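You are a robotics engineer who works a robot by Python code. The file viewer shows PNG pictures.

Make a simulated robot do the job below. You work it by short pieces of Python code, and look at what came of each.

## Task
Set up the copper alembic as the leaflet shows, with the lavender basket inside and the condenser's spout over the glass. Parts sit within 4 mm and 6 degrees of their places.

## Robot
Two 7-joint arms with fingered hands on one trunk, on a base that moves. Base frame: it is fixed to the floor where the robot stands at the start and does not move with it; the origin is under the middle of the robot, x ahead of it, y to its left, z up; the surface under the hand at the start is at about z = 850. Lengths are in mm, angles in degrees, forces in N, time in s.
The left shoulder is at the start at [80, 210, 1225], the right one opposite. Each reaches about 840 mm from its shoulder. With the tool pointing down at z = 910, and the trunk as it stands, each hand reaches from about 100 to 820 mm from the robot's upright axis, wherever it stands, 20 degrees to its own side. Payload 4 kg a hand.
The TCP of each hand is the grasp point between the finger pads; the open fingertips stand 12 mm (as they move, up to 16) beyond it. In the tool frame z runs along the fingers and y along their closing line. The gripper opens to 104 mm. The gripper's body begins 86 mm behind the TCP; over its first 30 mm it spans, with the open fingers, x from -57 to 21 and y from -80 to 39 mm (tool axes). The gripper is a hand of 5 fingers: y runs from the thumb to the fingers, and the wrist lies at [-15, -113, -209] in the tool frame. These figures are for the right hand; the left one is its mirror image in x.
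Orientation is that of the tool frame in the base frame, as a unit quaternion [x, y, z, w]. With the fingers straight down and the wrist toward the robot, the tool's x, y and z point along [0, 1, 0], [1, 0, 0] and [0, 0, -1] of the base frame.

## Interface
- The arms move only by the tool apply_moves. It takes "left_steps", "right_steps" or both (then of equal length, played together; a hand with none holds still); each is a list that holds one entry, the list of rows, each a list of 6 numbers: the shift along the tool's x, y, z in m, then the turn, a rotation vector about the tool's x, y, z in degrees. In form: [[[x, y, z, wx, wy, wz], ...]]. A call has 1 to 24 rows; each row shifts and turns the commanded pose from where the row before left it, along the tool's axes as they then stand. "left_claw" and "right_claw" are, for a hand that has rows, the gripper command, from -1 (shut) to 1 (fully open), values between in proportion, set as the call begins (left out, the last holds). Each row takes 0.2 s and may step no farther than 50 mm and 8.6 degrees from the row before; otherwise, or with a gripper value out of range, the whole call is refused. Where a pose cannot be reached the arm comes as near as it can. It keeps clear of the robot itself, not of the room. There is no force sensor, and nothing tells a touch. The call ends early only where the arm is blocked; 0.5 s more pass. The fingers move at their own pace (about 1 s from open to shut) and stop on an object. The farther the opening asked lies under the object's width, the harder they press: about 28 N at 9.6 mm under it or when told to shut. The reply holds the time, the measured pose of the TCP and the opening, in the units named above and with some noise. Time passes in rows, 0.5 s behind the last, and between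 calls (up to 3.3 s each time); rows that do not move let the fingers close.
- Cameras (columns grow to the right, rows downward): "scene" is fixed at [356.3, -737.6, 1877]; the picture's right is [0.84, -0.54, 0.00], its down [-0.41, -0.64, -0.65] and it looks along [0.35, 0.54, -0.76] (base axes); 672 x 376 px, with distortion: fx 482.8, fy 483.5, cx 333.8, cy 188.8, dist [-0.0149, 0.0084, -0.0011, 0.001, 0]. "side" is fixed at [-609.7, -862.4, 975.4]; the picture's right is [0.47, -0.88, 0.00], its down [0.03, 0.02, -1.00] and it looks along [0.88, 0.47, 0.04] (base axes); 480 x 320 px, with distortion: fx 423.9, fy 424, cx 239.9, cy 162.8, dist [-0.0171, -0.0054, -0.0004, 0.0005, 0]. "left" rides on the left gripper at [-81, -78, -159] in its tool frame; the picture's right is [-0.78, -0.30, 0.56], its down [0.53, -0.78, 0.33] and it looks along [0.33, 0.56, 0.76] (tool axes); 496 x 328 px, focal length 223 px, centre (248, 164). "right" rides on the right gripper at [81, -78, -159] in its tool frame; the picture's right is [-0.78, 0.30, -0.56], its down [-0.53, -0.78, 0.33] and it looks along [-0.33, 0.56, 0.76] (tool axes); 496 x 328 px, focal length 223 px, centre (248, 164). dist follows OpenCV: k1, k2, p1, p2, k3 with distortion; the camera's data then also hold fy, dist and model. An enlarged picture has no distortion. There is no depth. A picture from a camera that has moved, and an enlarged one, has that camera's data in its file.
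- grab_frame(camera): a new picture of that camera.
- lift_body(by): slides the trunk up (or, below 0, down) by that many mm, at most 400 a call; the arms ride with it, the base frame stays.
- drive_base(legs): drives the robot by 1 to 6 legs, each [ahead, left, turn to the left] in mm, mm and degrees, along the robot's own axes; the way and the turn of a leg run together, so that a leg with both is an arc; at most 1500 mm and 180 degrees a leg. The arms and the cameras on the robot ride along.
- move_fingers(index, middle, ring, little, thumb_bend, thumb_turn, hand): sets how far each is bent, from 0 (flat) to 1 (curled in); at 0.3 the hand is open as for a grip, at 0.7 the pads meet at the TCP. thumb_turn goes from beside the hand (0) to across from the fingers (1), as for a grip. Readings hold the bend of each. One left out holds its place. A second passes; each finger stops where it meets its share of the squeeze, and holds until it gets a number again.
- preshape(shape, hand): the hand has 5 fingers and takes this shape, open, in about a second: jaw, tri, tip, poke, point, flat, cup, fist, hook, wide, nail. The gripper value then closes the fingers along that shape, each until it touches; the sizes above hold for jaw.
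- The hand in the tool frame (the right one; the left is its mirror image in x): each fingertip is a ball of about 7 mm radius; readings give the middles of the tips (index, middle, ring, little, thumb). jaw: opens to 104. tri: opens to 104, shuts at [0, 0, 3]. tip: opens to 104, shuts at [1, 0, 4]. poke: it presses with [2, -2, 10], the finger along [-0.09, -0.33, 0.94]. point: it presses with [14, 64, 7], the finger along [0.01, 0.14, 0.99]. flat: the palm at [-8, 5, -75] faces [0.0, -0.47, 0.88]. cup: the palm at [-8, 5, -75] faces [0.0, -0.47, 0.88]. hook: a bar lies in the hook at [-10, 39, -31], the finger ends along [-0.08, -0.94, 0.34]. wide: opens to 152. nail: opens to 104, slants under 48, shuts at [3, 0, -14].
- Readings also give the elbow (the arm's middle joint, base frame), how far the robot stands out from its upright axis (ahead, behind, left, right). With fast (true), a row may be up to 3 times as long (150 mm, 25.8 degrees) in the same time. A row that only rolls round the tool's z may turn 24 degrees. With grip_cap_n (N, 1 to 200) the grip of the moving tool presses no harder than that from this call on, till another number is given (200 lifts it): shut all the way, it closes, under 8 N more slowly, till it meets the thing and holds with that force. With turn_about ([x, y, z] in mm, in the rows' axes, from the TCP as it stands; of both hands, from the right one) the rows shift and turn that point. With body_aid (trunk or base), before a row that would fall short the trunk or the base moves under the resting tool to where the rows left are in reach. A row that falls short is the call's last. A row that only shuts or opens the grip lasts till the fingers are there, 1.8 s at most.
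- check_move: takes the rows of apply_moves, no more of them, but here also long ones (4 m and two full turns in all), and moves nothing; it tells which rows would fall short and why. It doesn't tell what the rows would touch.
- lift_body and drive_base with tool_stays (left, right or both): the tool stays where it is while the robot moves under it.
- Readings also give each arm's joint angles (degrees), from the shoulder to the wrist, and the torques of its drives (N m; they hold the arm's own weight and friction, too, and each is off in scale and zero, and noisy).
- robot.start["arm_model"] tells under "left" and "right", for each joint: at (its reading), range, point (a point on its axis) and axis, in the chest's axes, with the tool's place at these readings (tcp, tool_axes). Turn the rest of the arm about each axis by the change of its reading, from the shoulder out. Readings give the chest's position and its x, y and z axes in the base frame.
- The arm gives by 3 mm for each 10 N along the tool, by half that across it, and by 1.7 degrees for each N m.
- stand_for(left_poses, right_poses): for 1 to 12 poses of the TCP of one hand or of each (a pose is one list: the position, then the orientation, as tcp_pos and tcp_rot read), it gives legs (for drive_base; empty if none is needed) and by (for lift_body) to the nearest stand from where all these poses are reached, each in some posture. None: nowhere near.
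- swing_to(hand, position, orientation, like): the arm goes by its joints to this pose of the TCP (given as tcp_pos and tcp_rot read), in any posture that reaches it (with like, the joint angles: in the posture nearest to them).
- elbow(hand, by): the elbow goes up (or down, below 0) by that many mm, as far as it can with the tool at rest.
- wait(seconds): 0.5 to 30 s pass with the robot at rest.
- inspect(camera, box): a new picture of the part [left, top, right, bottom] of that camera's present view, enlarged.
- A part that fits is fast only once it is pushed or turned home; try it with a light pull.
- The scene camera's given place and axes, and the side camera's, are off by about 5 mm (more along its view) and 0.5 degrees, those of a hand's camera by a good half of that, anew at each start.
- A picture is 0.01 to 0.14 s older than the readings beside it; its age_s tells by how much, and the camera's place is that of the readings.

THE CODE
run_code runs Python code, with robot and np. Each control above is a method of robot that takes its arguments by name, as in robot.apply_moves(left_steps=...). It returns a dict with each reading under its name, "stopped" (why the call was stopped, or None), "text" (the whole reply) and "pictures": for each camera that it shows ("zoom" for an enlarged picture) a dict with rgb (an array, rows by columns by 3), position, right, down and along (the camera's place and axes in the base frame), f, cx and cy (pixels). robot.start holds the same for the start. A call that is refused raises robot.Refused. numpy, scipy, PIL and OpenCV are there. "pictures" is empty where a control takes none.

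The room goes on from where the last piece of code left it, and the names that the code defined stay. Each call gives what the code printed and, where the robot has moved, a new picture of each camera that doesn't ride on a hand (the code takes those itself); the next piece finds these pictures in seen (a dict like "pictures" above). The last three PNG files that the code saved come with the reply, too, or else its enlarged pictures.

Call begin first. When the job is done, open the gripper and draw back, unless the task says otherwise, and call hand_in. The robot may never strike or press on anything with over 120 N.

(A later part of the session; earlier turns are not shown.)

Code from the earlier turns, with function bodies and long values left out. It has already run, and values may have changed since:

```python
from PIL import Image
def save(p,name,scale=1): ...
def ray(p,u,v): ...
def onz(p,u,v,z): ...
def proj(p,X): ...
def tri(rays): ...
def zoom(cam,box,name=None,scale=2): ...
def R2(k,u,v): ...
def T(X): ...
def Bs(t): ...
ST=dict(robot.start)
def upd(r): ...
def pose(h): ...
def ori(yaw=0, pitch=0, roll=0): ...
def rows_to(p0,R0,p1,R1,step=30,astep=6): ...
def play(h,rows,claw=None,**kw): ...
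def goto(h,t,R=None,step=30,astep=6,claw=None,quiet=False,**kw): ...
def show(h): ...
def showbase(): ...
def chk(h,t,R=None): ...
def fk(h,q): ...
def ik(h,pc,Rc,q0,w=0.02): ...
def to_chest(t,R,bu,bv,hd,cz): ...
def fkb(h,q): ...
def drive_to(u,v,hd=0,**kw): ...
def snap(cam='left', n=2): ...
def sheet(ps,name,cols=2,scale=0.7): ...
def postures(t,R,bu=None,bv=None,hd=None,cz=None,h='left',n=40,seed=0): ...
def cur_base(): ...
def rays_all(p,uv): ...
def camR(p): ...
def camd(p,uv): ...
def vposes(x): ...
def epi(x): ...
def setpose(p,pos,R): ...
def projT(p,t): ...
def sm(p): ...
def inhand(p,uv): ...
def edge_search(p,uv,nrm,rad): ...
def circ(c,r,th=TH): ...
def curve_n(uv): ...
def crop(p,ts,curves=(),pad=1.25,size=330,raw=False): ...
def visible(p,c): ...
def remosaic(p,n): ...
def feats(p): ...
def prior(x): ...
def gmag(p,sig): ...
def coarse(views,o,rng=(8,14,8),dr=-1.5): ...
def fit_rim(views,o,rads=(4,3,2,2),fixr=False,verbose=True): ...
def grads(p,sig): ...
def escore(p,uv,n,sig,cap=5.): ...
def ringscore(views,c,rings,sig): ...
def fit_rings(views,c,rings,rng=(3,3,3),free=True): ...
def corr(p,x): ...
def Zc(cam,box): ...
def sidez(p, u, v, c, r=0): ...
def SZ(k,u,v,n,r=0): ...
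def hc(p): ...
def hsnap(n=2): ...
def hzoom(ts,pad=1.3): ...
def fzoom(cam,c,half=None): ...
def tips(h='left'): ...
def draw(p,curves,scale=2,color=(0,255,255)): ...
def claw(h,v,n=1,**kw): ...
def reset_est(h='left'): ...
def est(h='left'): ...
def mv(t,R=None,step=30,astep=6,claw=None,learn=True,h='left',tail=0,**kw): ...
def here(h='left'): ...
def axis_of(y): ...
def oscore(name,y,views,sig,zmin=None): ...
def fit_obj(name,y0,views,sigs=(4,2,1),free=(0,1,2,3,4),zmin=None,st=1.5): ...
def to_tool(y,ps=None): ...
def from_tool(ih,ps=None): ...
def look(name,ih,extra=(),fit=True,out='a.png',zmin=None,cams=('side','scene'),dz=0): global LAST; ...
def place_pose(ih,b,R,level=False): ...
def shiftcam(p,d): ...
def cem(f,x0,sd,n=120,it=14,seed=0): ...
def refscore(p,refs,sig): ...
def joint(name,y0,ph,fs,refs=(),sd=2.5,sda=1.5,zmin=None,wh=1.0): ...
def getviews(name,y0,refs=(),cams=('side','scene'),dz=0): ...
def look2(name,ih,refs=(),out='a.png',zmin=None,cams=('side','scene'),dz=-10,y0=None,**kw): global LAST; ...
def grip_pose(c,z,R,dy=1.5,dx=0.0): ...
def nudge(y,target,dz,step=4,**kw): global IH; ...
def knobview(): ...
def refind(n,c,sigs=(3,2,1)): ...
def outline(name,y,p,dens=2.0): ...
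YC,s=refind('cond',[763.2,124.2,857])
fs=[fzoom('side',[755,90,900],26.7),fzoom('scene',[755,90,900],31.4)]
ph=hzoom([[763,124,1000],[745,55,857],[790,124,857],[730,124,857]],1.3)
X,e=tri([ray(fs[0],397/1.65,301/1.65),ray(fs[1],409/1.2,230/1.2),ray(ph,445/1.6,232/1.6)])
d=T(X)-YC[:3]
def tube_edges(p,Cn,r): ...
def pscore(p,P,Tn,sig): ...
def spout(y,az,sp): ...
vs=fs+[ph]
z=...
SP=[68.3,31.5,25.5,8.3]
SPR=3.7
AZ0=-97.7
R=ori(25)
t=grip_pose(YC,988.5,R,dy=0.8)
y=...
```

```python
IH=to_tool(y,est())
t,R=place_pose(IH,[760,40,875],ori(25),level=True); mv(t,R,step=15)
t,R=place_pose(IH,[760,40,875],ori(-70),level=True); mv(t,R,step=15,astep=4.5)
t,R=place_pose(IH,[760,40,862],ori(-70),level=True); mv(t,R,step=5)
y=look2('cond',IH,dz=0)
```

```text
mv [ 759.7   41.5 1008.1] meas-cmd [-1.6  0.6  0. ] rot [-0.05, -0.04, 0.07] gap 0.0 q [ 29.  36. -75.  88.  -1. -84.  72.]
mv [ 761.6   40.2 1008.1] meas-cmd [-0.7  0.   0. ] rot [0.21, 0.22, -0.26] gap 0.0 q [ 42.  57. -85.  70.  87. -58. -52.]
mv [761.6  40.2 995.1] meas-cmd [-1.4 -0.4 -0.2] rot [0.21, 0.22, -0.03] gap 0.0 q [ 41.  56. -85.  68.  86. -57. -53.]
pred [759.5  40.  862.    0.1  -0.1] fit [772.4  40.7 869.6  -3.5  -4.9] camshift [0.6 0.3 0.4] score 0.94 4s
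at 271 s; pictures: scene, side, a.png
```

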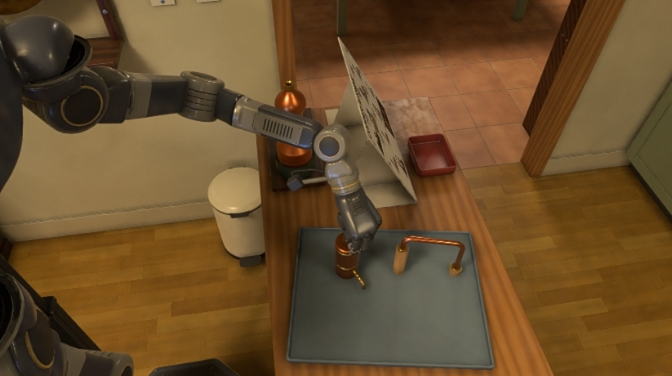

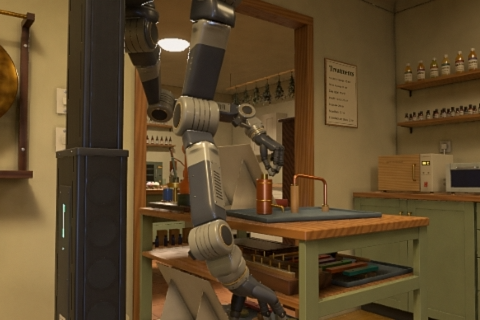

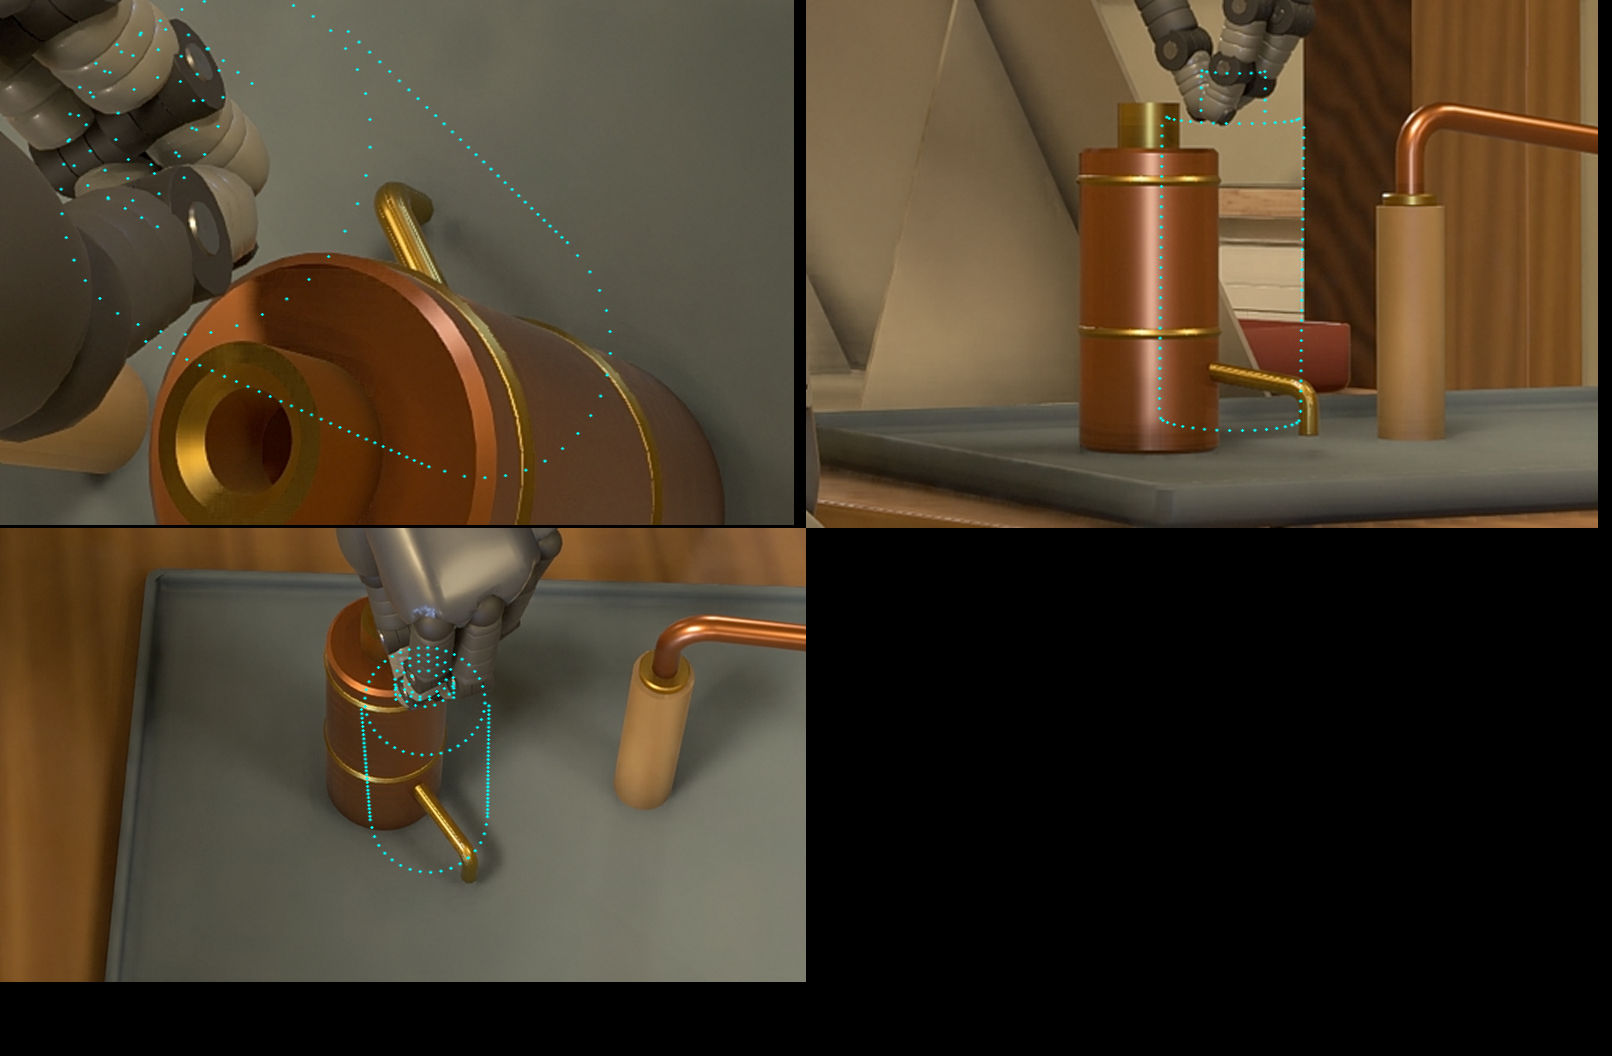

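```python
mv(here()+[0,0,50],step=12)
q=LAST['fixed']; X=onz(q[1],386/1.2,(790-528)/1.2,857); print(T(X))
YC,s=refind('cond',[752,66,857],sigs=(5,3,2,1))
def spout_az(y,views,az0,rng=12):
    A=np.arange(az0-rng,az0+rng+.01,0.5); sc=[sum(pscore(p,*tube_edges(p,spout(y,a,SP),SPR),1.2) for p in views) for a in A]; k=int(np.argmax(sc)); return A[k],round(sc[k]/len(views),2)
y=look2('cond',None,y0=YC,sd=1.0,sda=0.3,dz=0)
print(spout_az(y,LAST['fixed'],-70,25))
```

```text
mv [ 761.2   40.1 1045. ] meas-cmd [ 0.1 -0.1 -0.6] rot [0.2, 0.06, -0.02] gap 0.0 q [ 43.  60. -83.  74.  87. -60. -48.]
[757.   67.1 857. ]
cond [757.   71.8 856.7   0.    0. ] 0.633
pred [757.   71.8 856.7   0.    0. ] fit [756.8  71.5 856.7   0.2  -0. ] camshift [0.2 2.4 0.3] score 1.82 6s
(np.float64(-65.0), np.float64(0.71))
at 273 s; pictures: scene, side, a.png
```

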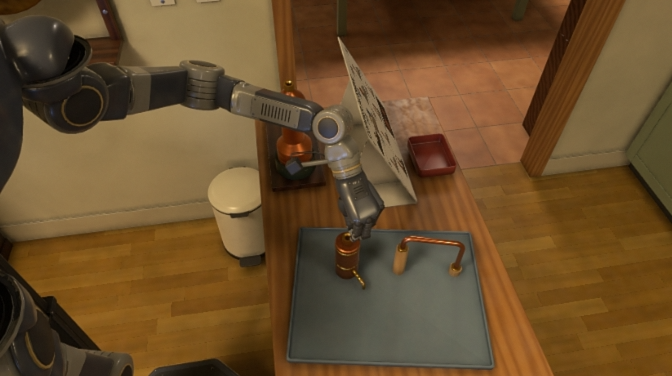

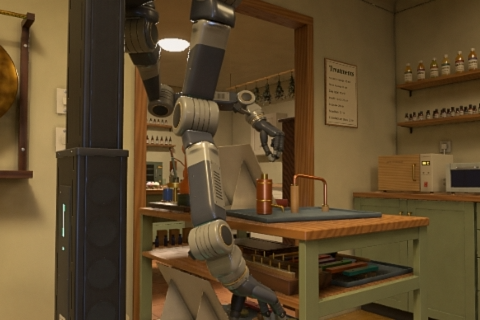

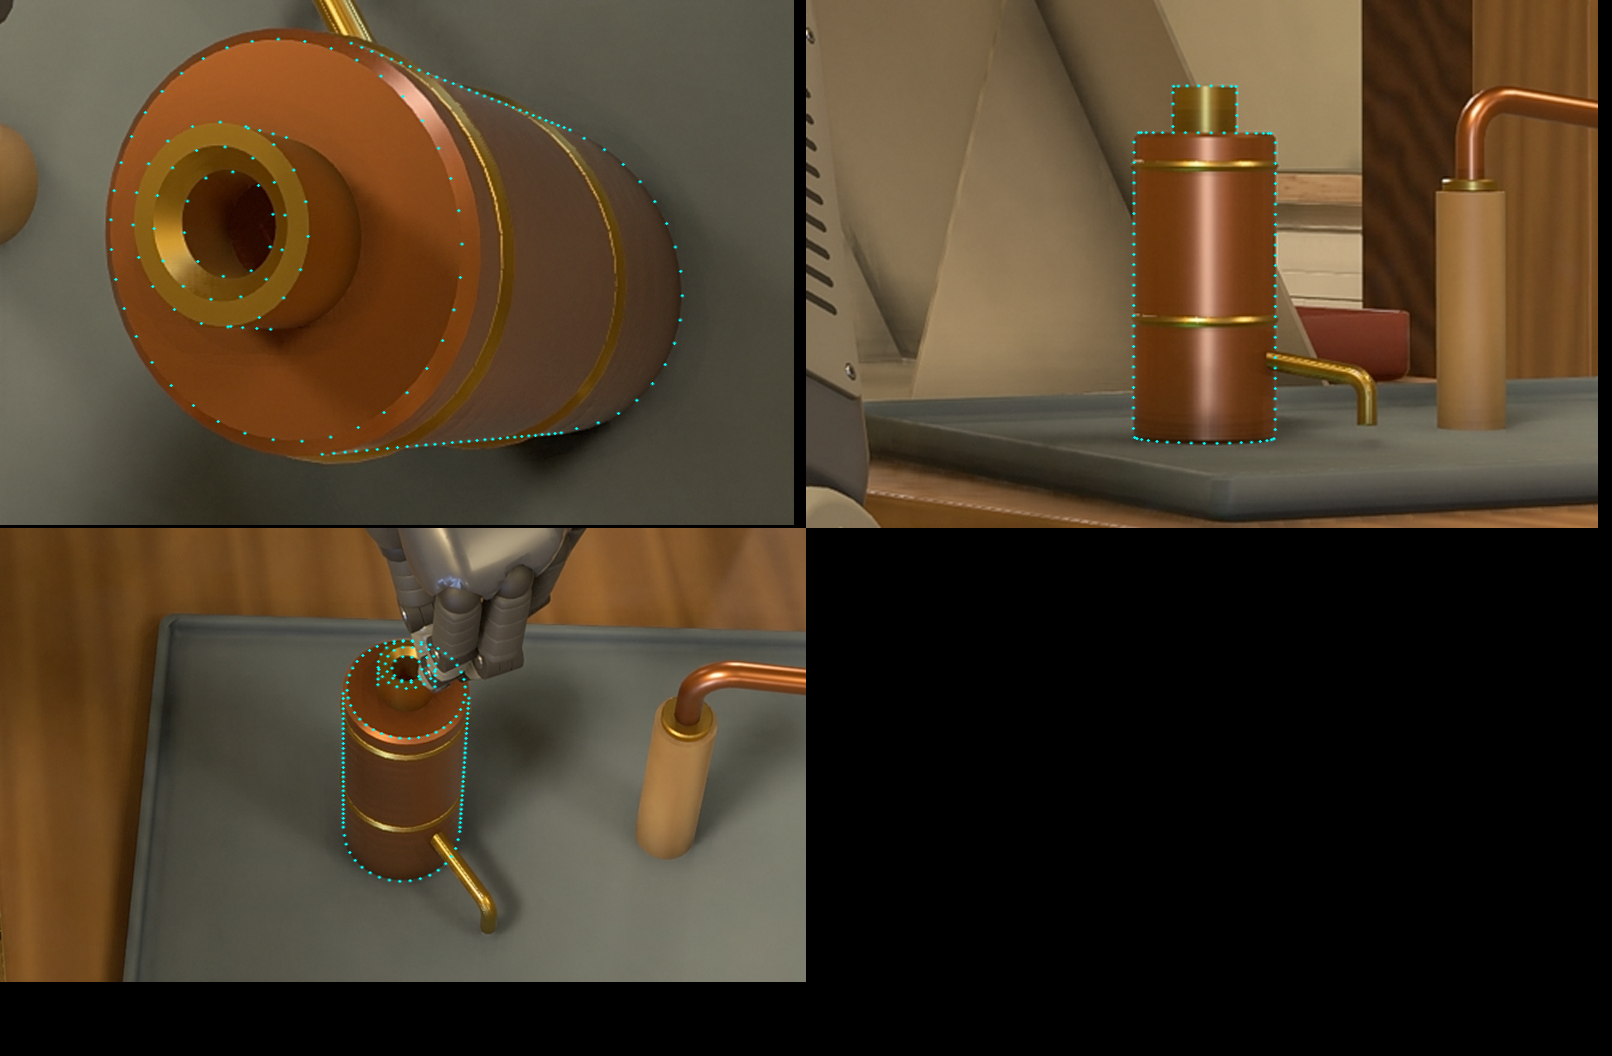

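```python
YC=np.array([756.9,71.7,856.8,0,0]); R=ori(-80); t=grip_pose(YC,962,R,dy=2.5,dx=0.3)
chk('left',t,R)
mv(t+[0,0,80],R,claw=0.6,step=15,tail=3); mv(t+[0,0,45],R,step=12); mv(t+[0,0,25],R,step=8)
print(tips())
y=look2('cond',None,y0=YC,sd=1.0,sda=0.3,dz=25,out='b.png'); print('hand true-ish',T(pose('left')[0])+T(LAST['hand']['position']-hc(robot.grab_frame(camera='left')['pictures']['left'])['position']),t)
```

```text
every row is in reach
left fingertips at the last pose, as now bent (base frame): [[714.0, -250.0, 959.0], [729.0, -248.0, 960.0], [745.0, -248.0, 1029.0], [757.0, -249.0, 1034.0], [720.0, -245.0, 962.0]]
mv [ 757.6   69.3 1042. ] meas-cmd [-0.5 -1.3  1.5] rot [-0.14, 0.08, -0.04] gap 84.3 q [ 43.  61. -81.  69.  92. -68. -63.]
mv [ 757.6   69.3 1007. ] meas-cmd [ 0.2  1.4 -1.4] rot [-0.14, 0.08, 0.09] gap 84.3 q [ 42.  58. -83.  65.  92. -65. -67.]
mv [757.6  69.3 987. ] meas-cmd [-0.1 -0.3  0.7] rot [-0.14, 0.08, 0.09] gap 84.3 q [ 41.  56. -83.  62.  92. -64. -69.]
[[ 757.3   19.5  984. ]
 [ 775.    22.4  984.3]
 [ 781.1   80.  1042.8]
 [ 792.4   83.5 1049. ]
 [ 749.9  117.3  985.1]]
pred [756.9  71.7 856.8   0.    0. ] fit [756.8  71.5 856.7   0.2  -0.1] camshift [-0.2  0.6 -0.2] score 1.82 5s
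hand true-ish [757.3  69.6 987.5] [757.6  69.3 962. ]
at 276 s; pictures: scene, side, b.png
```

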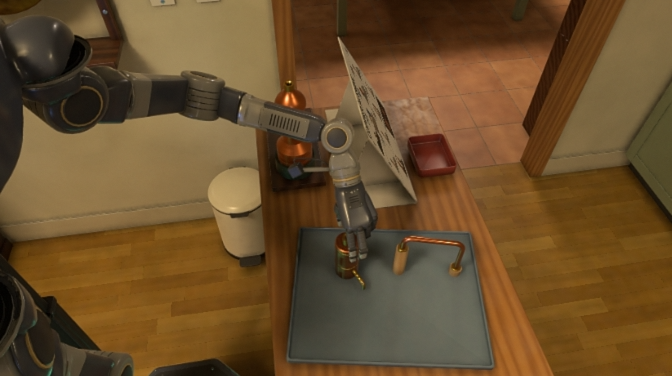

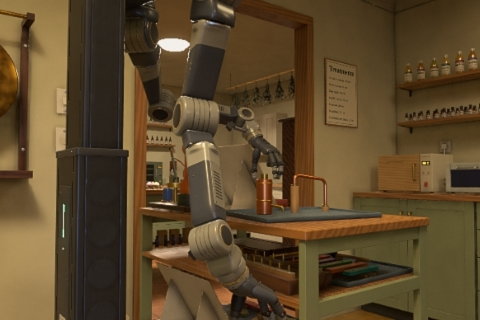

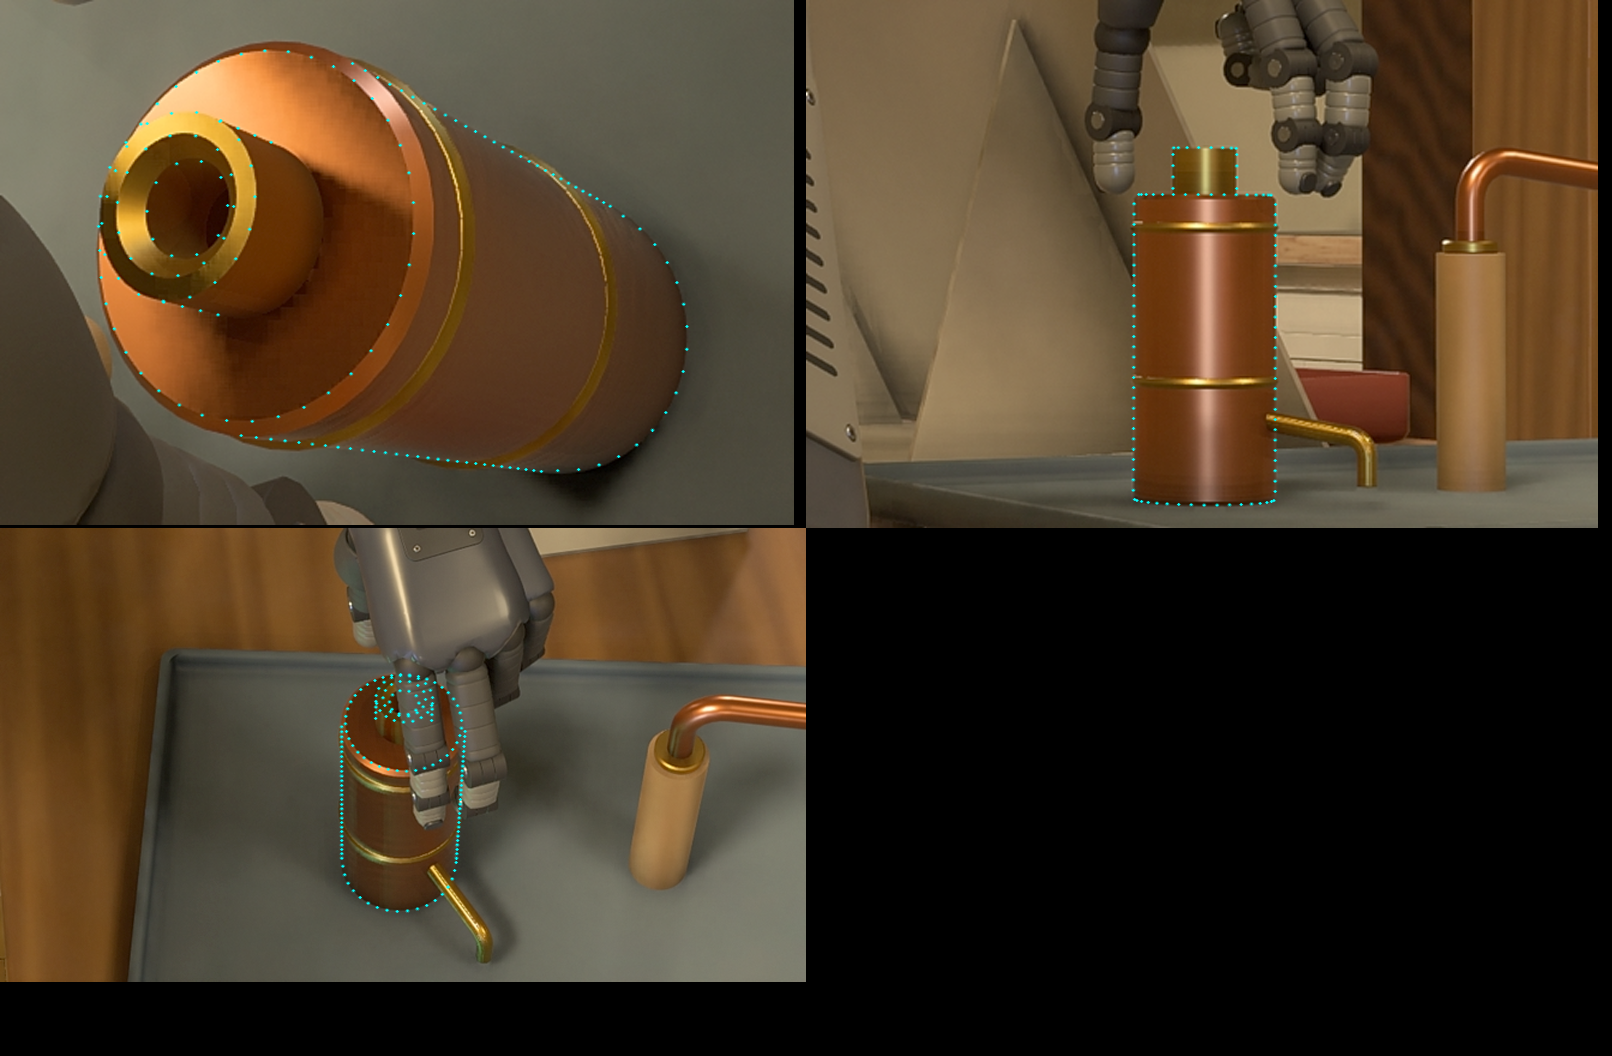

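```python
mv(t+[0,0,-1],R,step=6)
claw('left',-1,grip_cap_n=16); claw('left',-1,n=2)
IH=to_tool(YC,est())
mv(here()+[0,0,7],step=3)
y=look2('cond',IH,dz=10,out='b.png',sd=1.5,sda=0.8); a=LAST['hand']
upd(robot.wait(seconds=6)); print(ST['left_finger_gap'],np.array(ST['left_fingertips'])[[0,1,4]].tolist())
y=look2('cond',IH,dz=10,sd=1.5,sda=0.8); b=LAST['hand']
d=np.abs(a['rgb'].astype(int)-b['rgb']).clip(0,60)*4; Image.fromarray(d.astype('uint8')).save('c.png')
print(to_tool(y,est()))
```

```text
mv [757.6  69.3 961. ] meas-cmd [0.9 1.5 0.7] rot [-0.14, 0.08, 0.09] gap 84.3 q [ 40.  54. -82.  58.  91. -62. -73.]
gap 49.1 tips [[-9.3, 31.0, 3.4], [9.2, 29.3, 4.3], [-0.1, -33.9, 3.2]]
gap 47.1 tips [[-8.4, 30.3, 3.6], [9.2, 29.3, 4.3], [-0.1, -33.9, 3.2]]
mv [757.8  69.7 968.2] meas-cmd [ 0.7  0.1 -2.6] rot [-0.11, 0.06, 0.07] gap 46.7 q [ 40.  54. -82.  59.  91. -62. -72.]
pred [757.   71.7 863.2   0.    0. ] fit [756.   71.5 860.1   0.2   0.1] camshift [-0.6  0.5 -0.3] score 1.64 7s
46.7 [[-8.4, 30.3, 3.6], [7.5, 28.9, 4.2], [-0.1, -33.9, 3.2]]
pred [757.   71.7 863.2   0.    0. ] fit [756.9  71.2 861.5  -0.    0.2] camshift [-0.2  0.5  0.4] score 1.62 6s
(array([ -0.7,  -1.8, 106. ]), array([-0., -0., -1.]))
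at 287 s; pictures: scene, side, b.png, a.png, c.png
```

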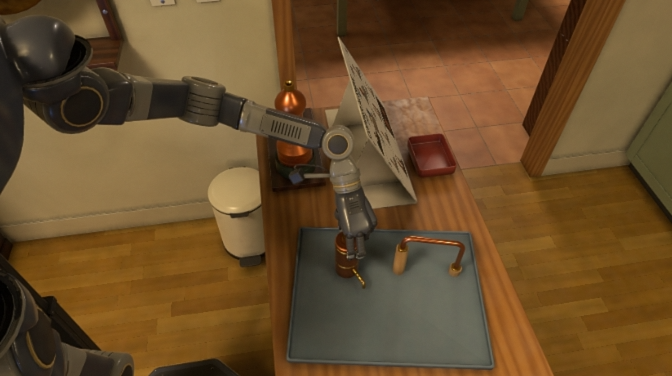

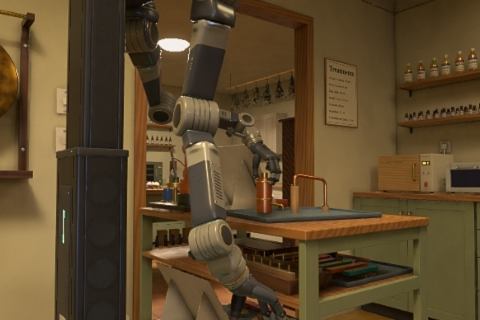

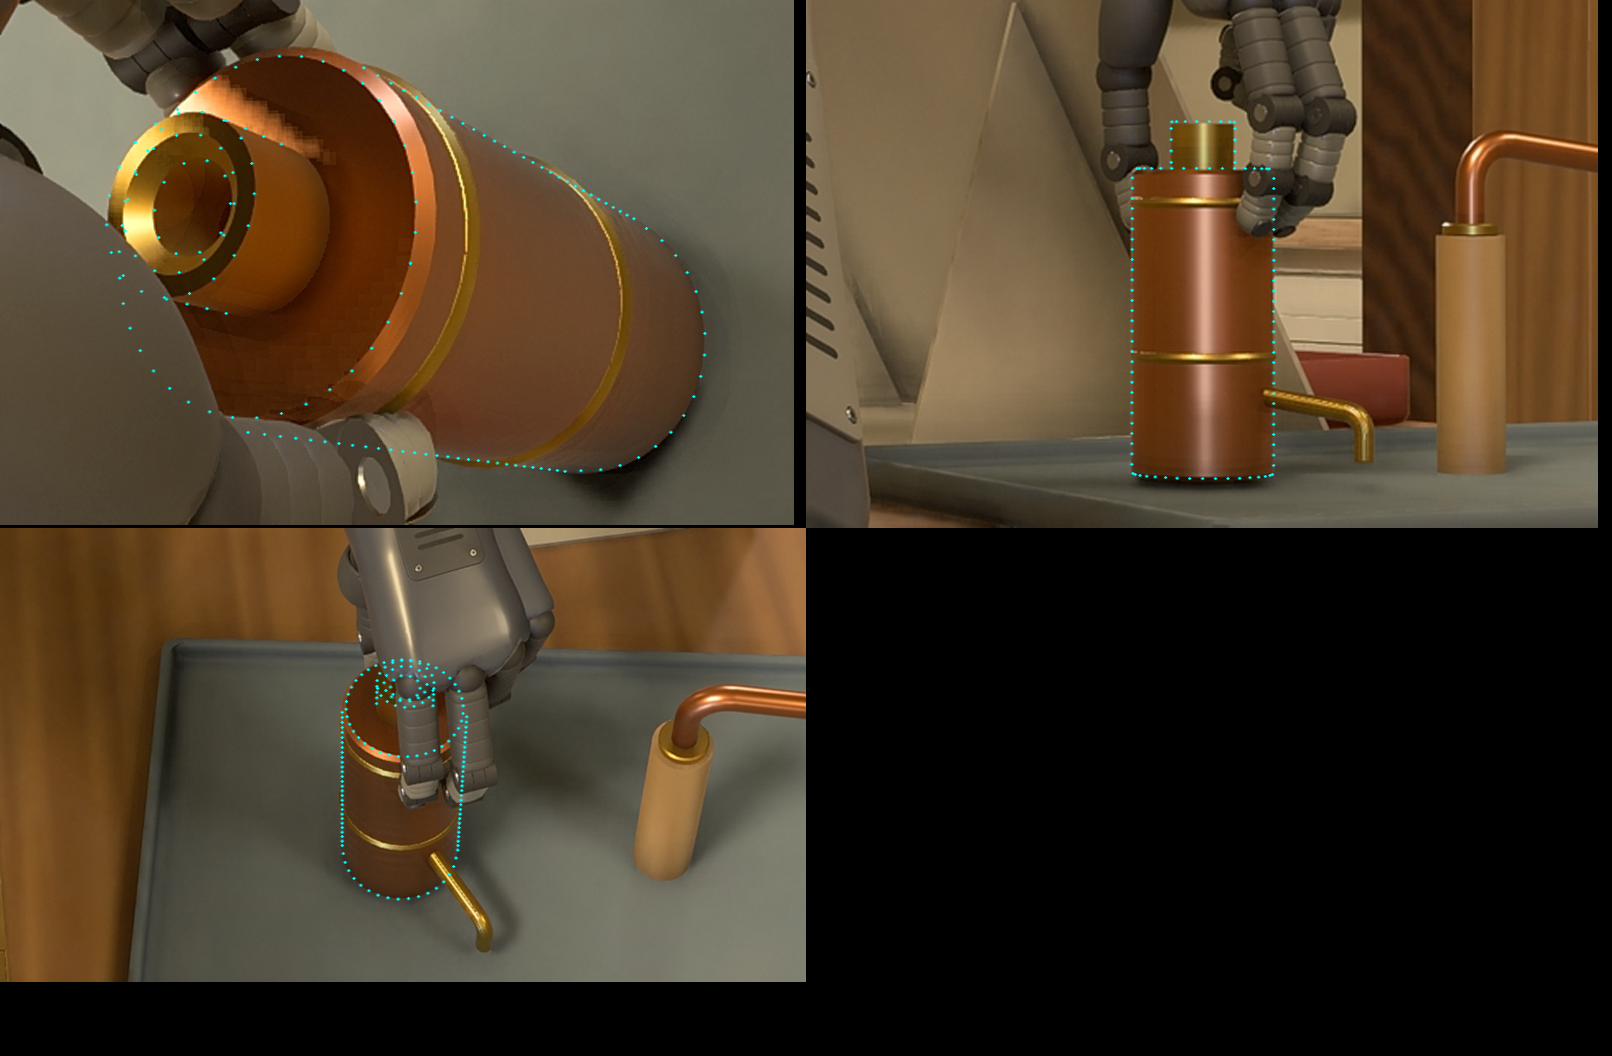

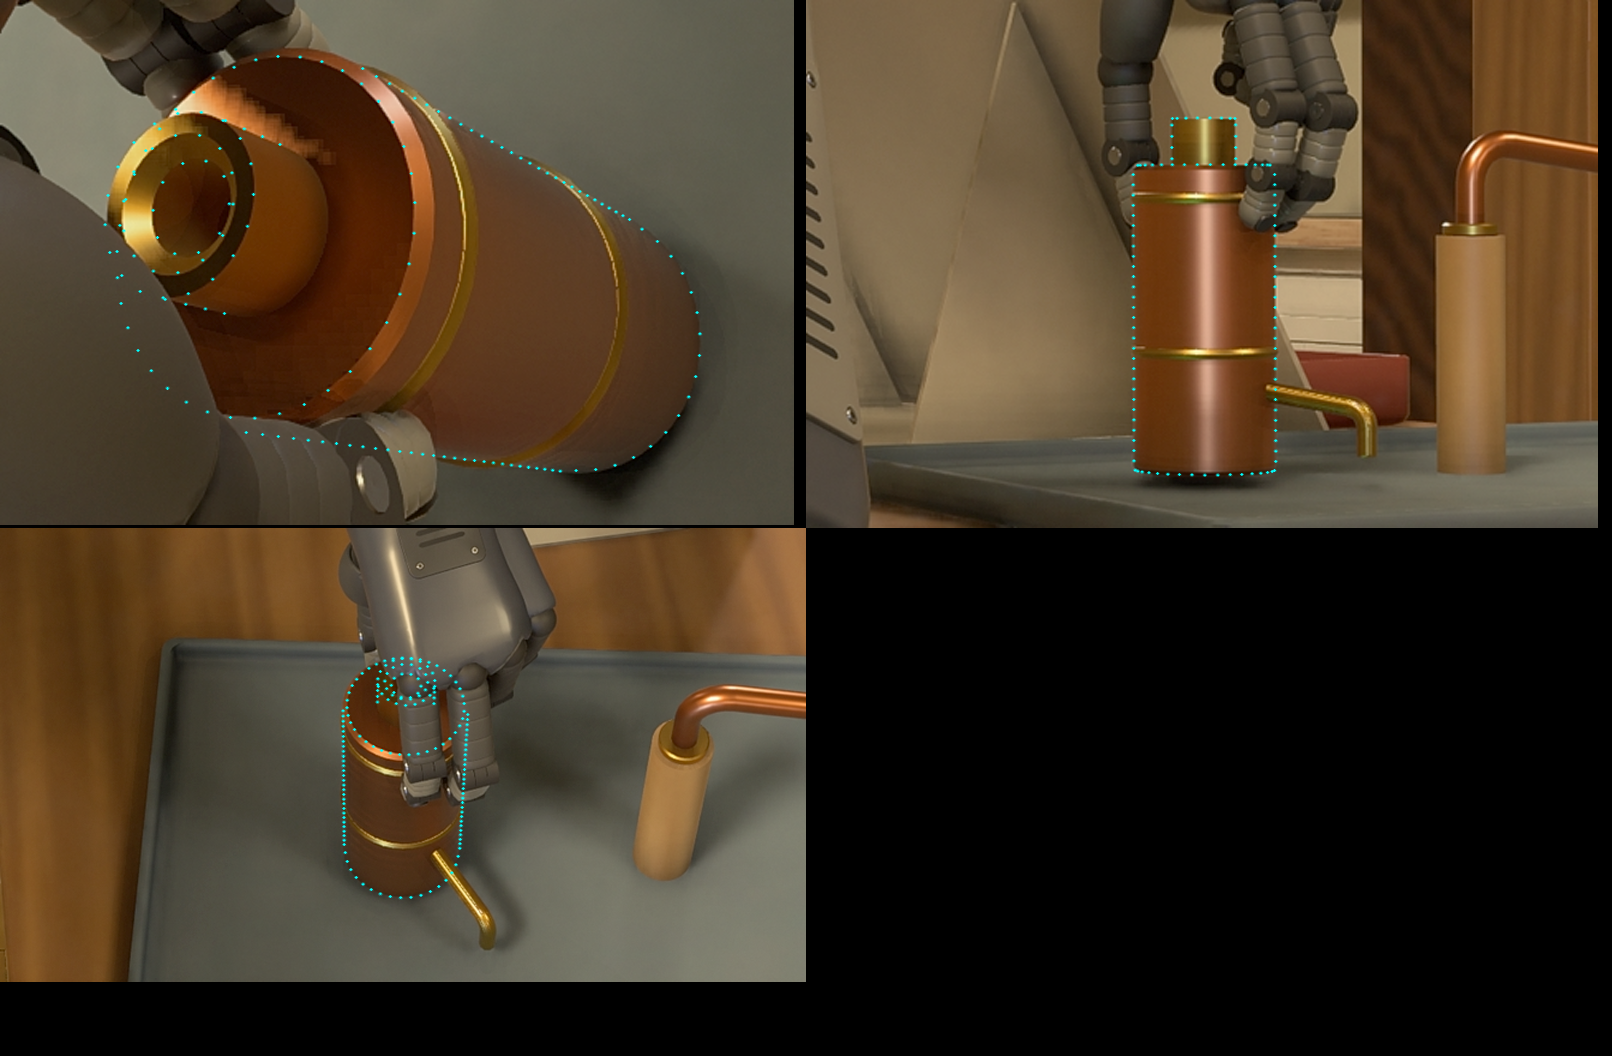

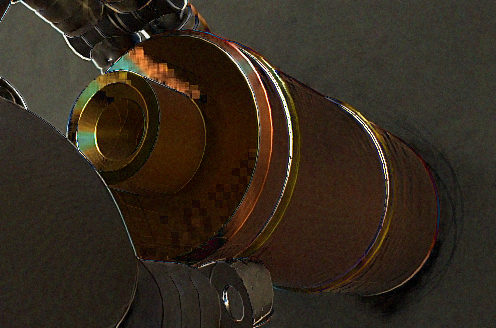

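```python
IH=to_tool(y,est())
def held(lo): 
    ok=ST['left_finger_gap']>lo
    if not ok: print('GRIP LOST?',ST['left_finger_gap'])
    return ok
for yw in (-45,-8,30):
    t,R=place_pose(IH,[757,71.5,864],ori(yw)); mv(t,R,step=5,astep=3.5)
    if not held(42): break
y=look2('cond',IH,dz=0,sd=1.5,sda=0.8); print(spout_az(y,LAST['fixed'],45,15))
```

```text
mv [758.8  70.7 970. ] meas-cmd [-0.4 -0.2 -0.8] rot [0.12, 0.22, -0.17] gap 46.5 q [ 51.  50. -92.  78.  64. -46. -21.]
mv [758.9  72.  970. ] meas-cmd [-0.5  0.7 -0.4] rot [-0.07, -0.09, -0.0] gap 46.5 q [ 51.  37. -86.  87.  18. -57.  32.]
mv [758.2  73.  970. ] meas-cmd [-0.4 -0.7 -0.3] rot [-0.22, -0.29, -0.22] gap 46.5 q [ 32.  31. -73.  83.  -5. -80.  72.]
pred [757.   71.2 863.9  -0.2  -0. ] fit [758.3  71.9 863.9   0.4  -0.7] camshift [1.  0.6 0.4] score 1.68 6s
(np.float64(46.5), np.float64(0.62))
at 295 s; pictures: scene, side, a.png
```

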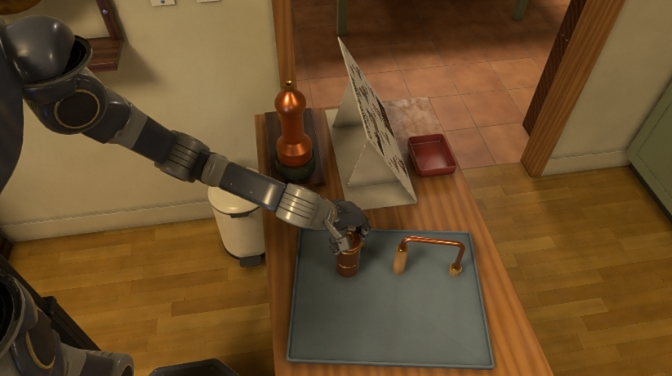

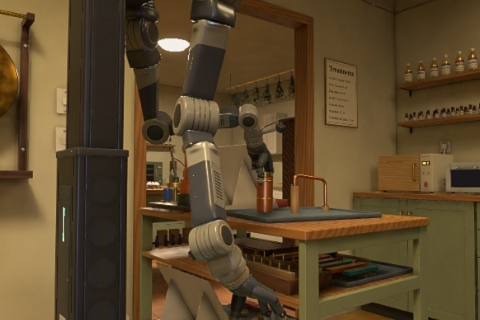

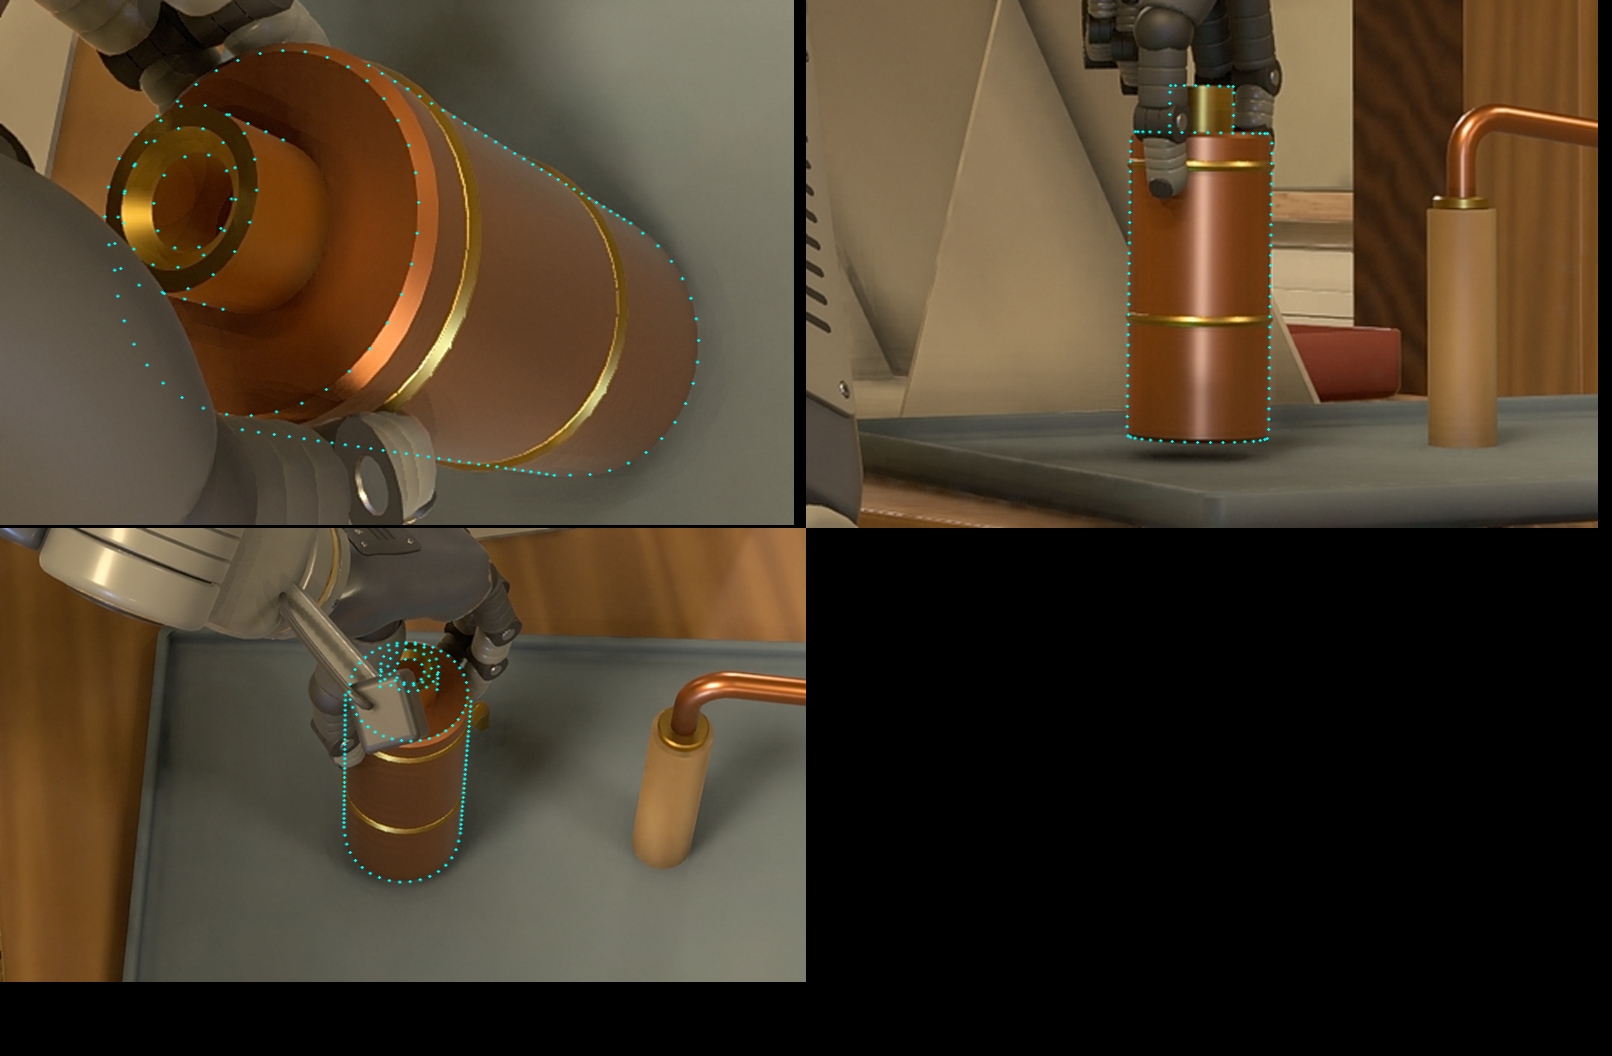

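```python
IH=to_tool(y,est())
t,R=place_pose(IH,[y[0],y[1],861],est()[1],level=True); mv(t,R,step=3)
mv(here()+[0,0,-4.8],step=1.5,learn=False)
claw('left',0.6); mv(here()+[0,0,30],step=8); mv(here()+[0,0,35],step=15)
YC,s=refind('cond',[y[0],y[1],857])
R=ori(-80); t=grip_pose(YC,961,R,dy=2.2,dx=0.3)
mv(t+[0,0,70],R,step=15); mv(t+[0,0,26],R,step=10)
y=look2('cond',None,y0=YC,sd=1.0,sda=0.3,dz=10); print(tips())
ph=hzoom(np.vstack([spout(YC,46,SP),circ(YC[:3],30)]),1.3)
print(spout_az(YC,LAST['fixed'][1:],46,15),spout_az(YC,[ph],46,15)); save(ph,'b.png',1.5)
```

```text
mv [757.4  74.2 967. ] meas-cmd [ 0.4 -0.1  1. ] rot [0.11, -0.2, -0.17] gap 46.5 q [ 34.  31. -73.  84.  -6. -79.  72.]
mv [757.6  74.2 962.5] meas-cmd [-1.3  0.3 -0.1] rot [0.23, -0.07, -0.12] gap 46.5 q [ 33.  30. -73.  83.  -6. -78.  72.]
gap 85.6 tips [[-8.0, 49.8, 3.4], [7.7, 47.9, 4.0], [0.1, -50.4, 2.5]]
mv [757.6  74.2 992.5] meas-cmd [0.4 0.2 1.8] rot [0.16, -0.29, -0.12] gap 85.6 q [ 34.  32. -72.  87.  -4. -83.  70.]
mv [ 757.7   74.3 1027.9] meas-cmd [-1.3  0.1  1. ] rot [0.12, -0.22, -0.09] gap 85.6 q [ 32.  35. -70.  91.  -2. -89.  68.]
cond [759.2  71.9 856.6   0.    0. ] 0.658
mv [ 759.9   69.7 1031. ] meas-cmd [ 0.9  1.3 -0.4] rot [-0.22, -0.07, 0.09] gap 85.6 q [ 42.  57. -76.  67.  87. -70. -65.]
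mv [759.9  69.7 987. ] meas-cmd [ 0.2  0.6 -0.6] rot [-0.25, 0.04, 0.21] gap 85.6 q [ 40.  54. -78.  62.  87. -66. -70.]
pred [759.2  71.9 856.6   0.    0. ] fit [758.9  71.5 856.6   0.1  -0.1] camshift [0.4 0.  0.7] score 1.85 5s
[[ 761.    19.9  983.2]
 [ 776.7   24.   982.5]
 [ 782.8   82.6 1040.7]
 [ 793.7   85.6 1048.8]
 [ 751.2  120.   983.7]]
(np.float64(54.5), np.float64(0.48)) (np.float64(44.0), np.float64(0.42))
at 306 s; pictures: scene, side, a.png, b.png
```

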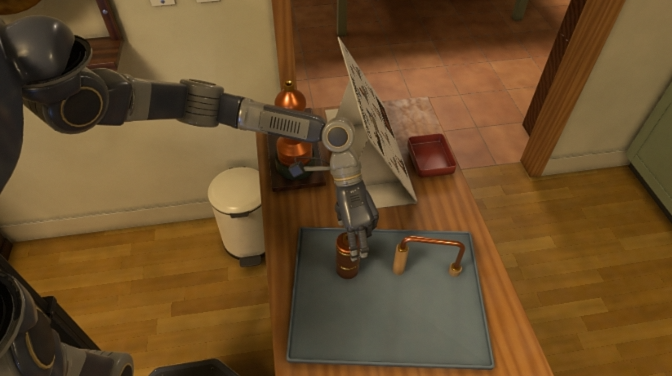

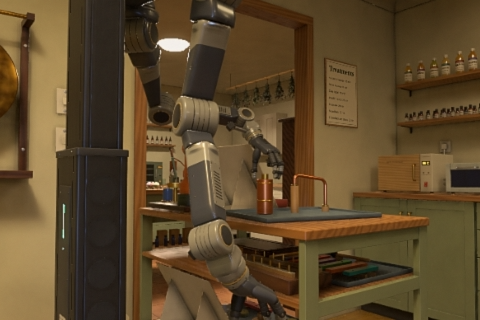

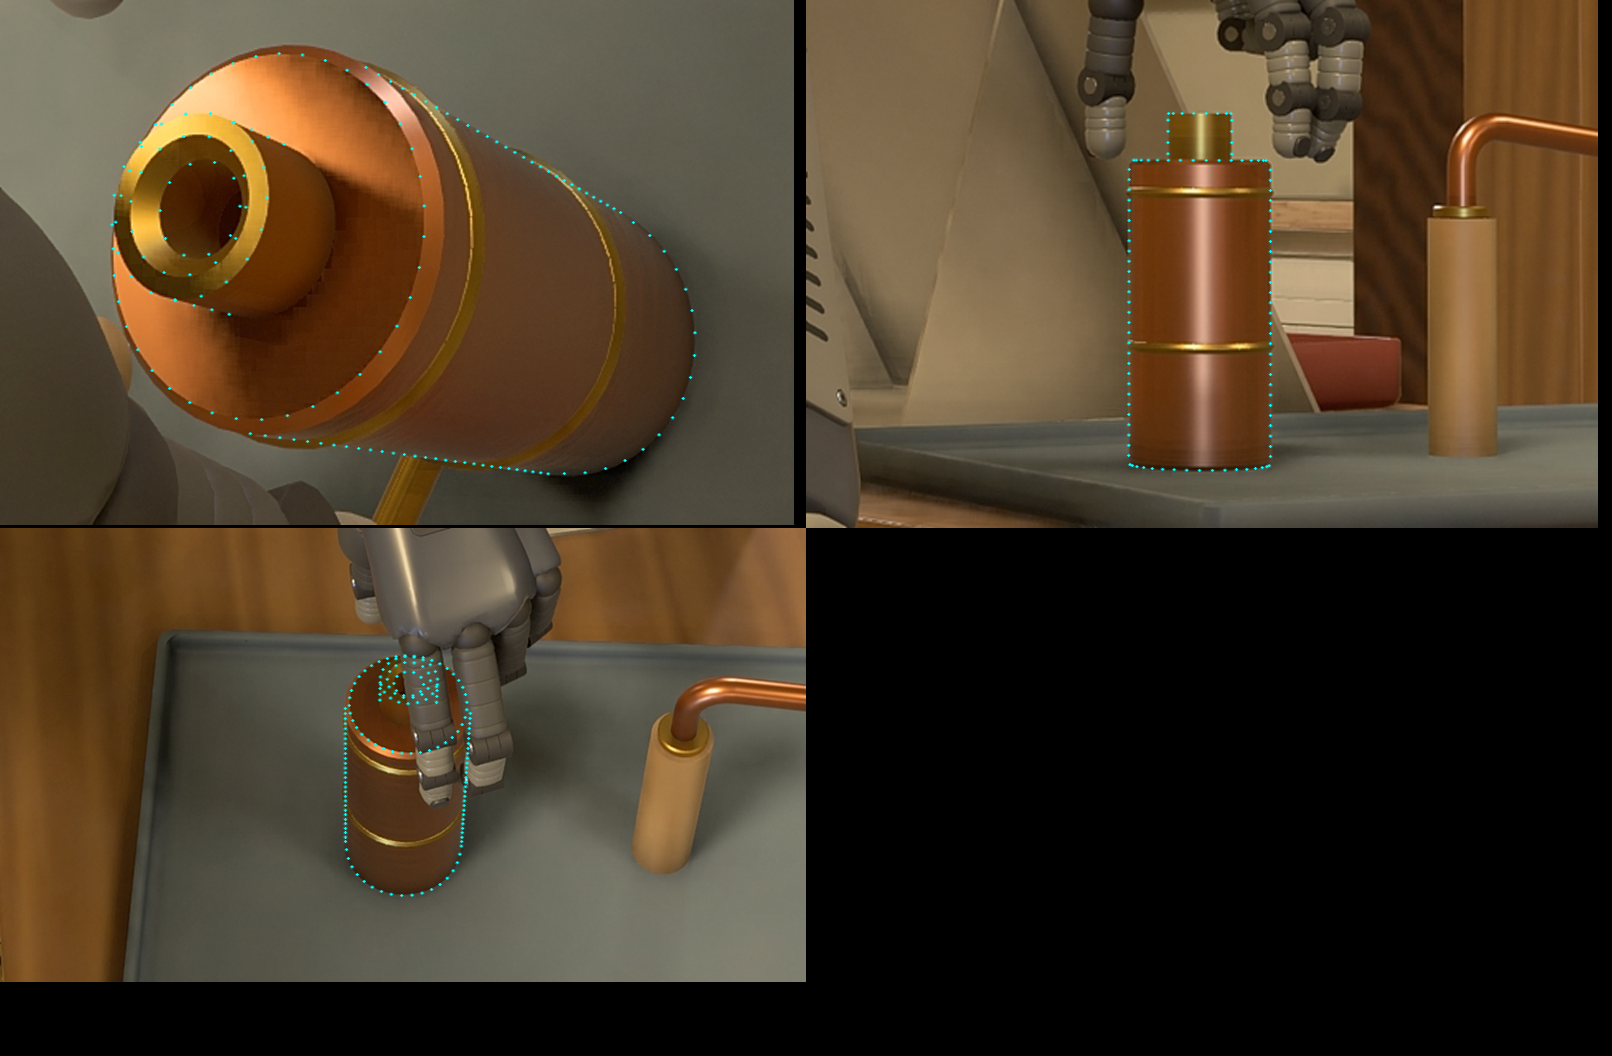

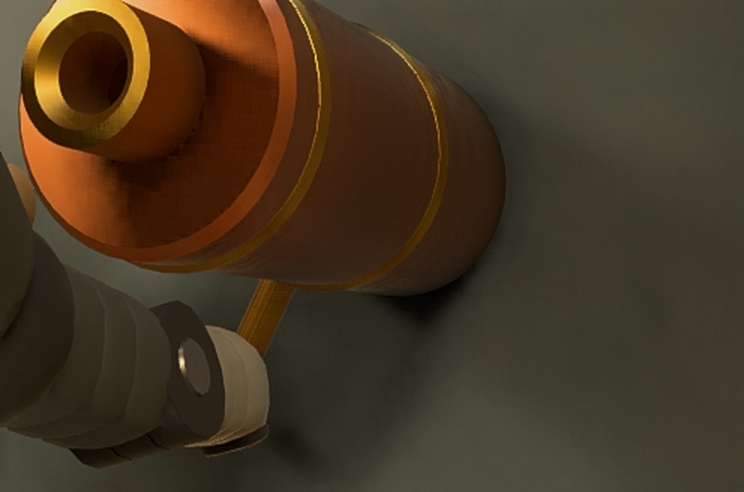

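```python
YC=np.array([759.0,71.7,856.7,0,0]); t=grip_pose(YC,961,R,dy=2.2,dx=0.3)
mv(t,R,step=6)
claw('left',-1,grip_cap_n=16); claw('left',-1,n=2)
IH=to_tool(YC,est())
mv(here()+[0,0,9],step=3)
t,R=place_pose(IH,[759,71.7,868],ori(-35.6)); mv(t,R,step=5,astep=3.5); held(42)
y=look2('cond',IH,dz=0,sd=1.5,sda=0.8); print(to_tool(y,est()))
fs=[fzoom('side',y[:3]+[0,30,40],26.7)]; print(spout_az(y,fs,89,12)); Image.fromarray(draw(fs[0],[tube_edges(fs[0],spout(y,89.4,SP),SPR)[0]],2)).save('b.png')
for tt in ([620,330,1290],[620,470,1290],[678,557,1290],[678,557,1050]):
    pc,Rc=to_chest(tt,ori(-36),221,275,0,1455); print(tt,ik('left',pc,Rc,[50,50,-80,110,50,-90,10]))
```

```text
mv [759.7  69.6 961. ] meas-cmd [ 1.3 -0.2 -0.3] rot [-0.25, 0.04, 0.21] gap 85.6 q [ 39.  51. -77.  58.  87. -64. -74.]
gap 46.3 tips [[-9.1, 27.3, 3.5], [8.9, 25.8, 4.1], [-0.1, -36.5, 3.2]]
gap 45.4 tips [[-8.6, 27.1, 4.9], [8.9, 25.8, 4.1], [-0.1, -36.5, 3.2]]
mv [760.   69.5 969.9] meas-cmd [-0.2 -0.5 -1.2] rot [0.21, -0.09, 0.15] gap 44.9 q [ 40.  52. -77.  60.  86. -65. -71.]
mv [761.3  70.8 972.2] meas-cmd [-1.5 -0.9  0.6] rot [0.0, 0.0, -0.03] gap 43.8 q [ 52.  42. -84.  81.  48. -51. -10.]
pred [758.6  71.5 868.1   0.   -0.1] fit [755.   71.1 867.9   0.8   0.2] camshift [0.2 2.  0.1] score 1.75 6s
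(array([ -2.9,  -5.1, 104.4]), array([ 0.,  0., -1.]))
(np.float64(89.5), np.float64(0.5))
[620, 330, 1290] (array([ 33.2,  64.4, -61.3, 122.1,  55.9, -97.3,  33.6]), np.float64(0.008112111950028129))
[620, 470, 1290] (array([ 62.5,  59.1, -56.2, 123. ,  70.8, -96.3,   7.1]), np.float64(0.005145343461771665))
[678, 557, 1290] (array([ 66. ,  61.5, -52.6, 104.6,  74.7, -93.8, -12.6]), np.float64(0.00829984098630231))
[678, 557, 1050] (array([ 83.6,  38. , -85.4,  92.6,  58.6, -63.8, -35.6]), np.float64(0.017940801625432774))
at 314 s; pictures: scene, side, a.png, b.png
```

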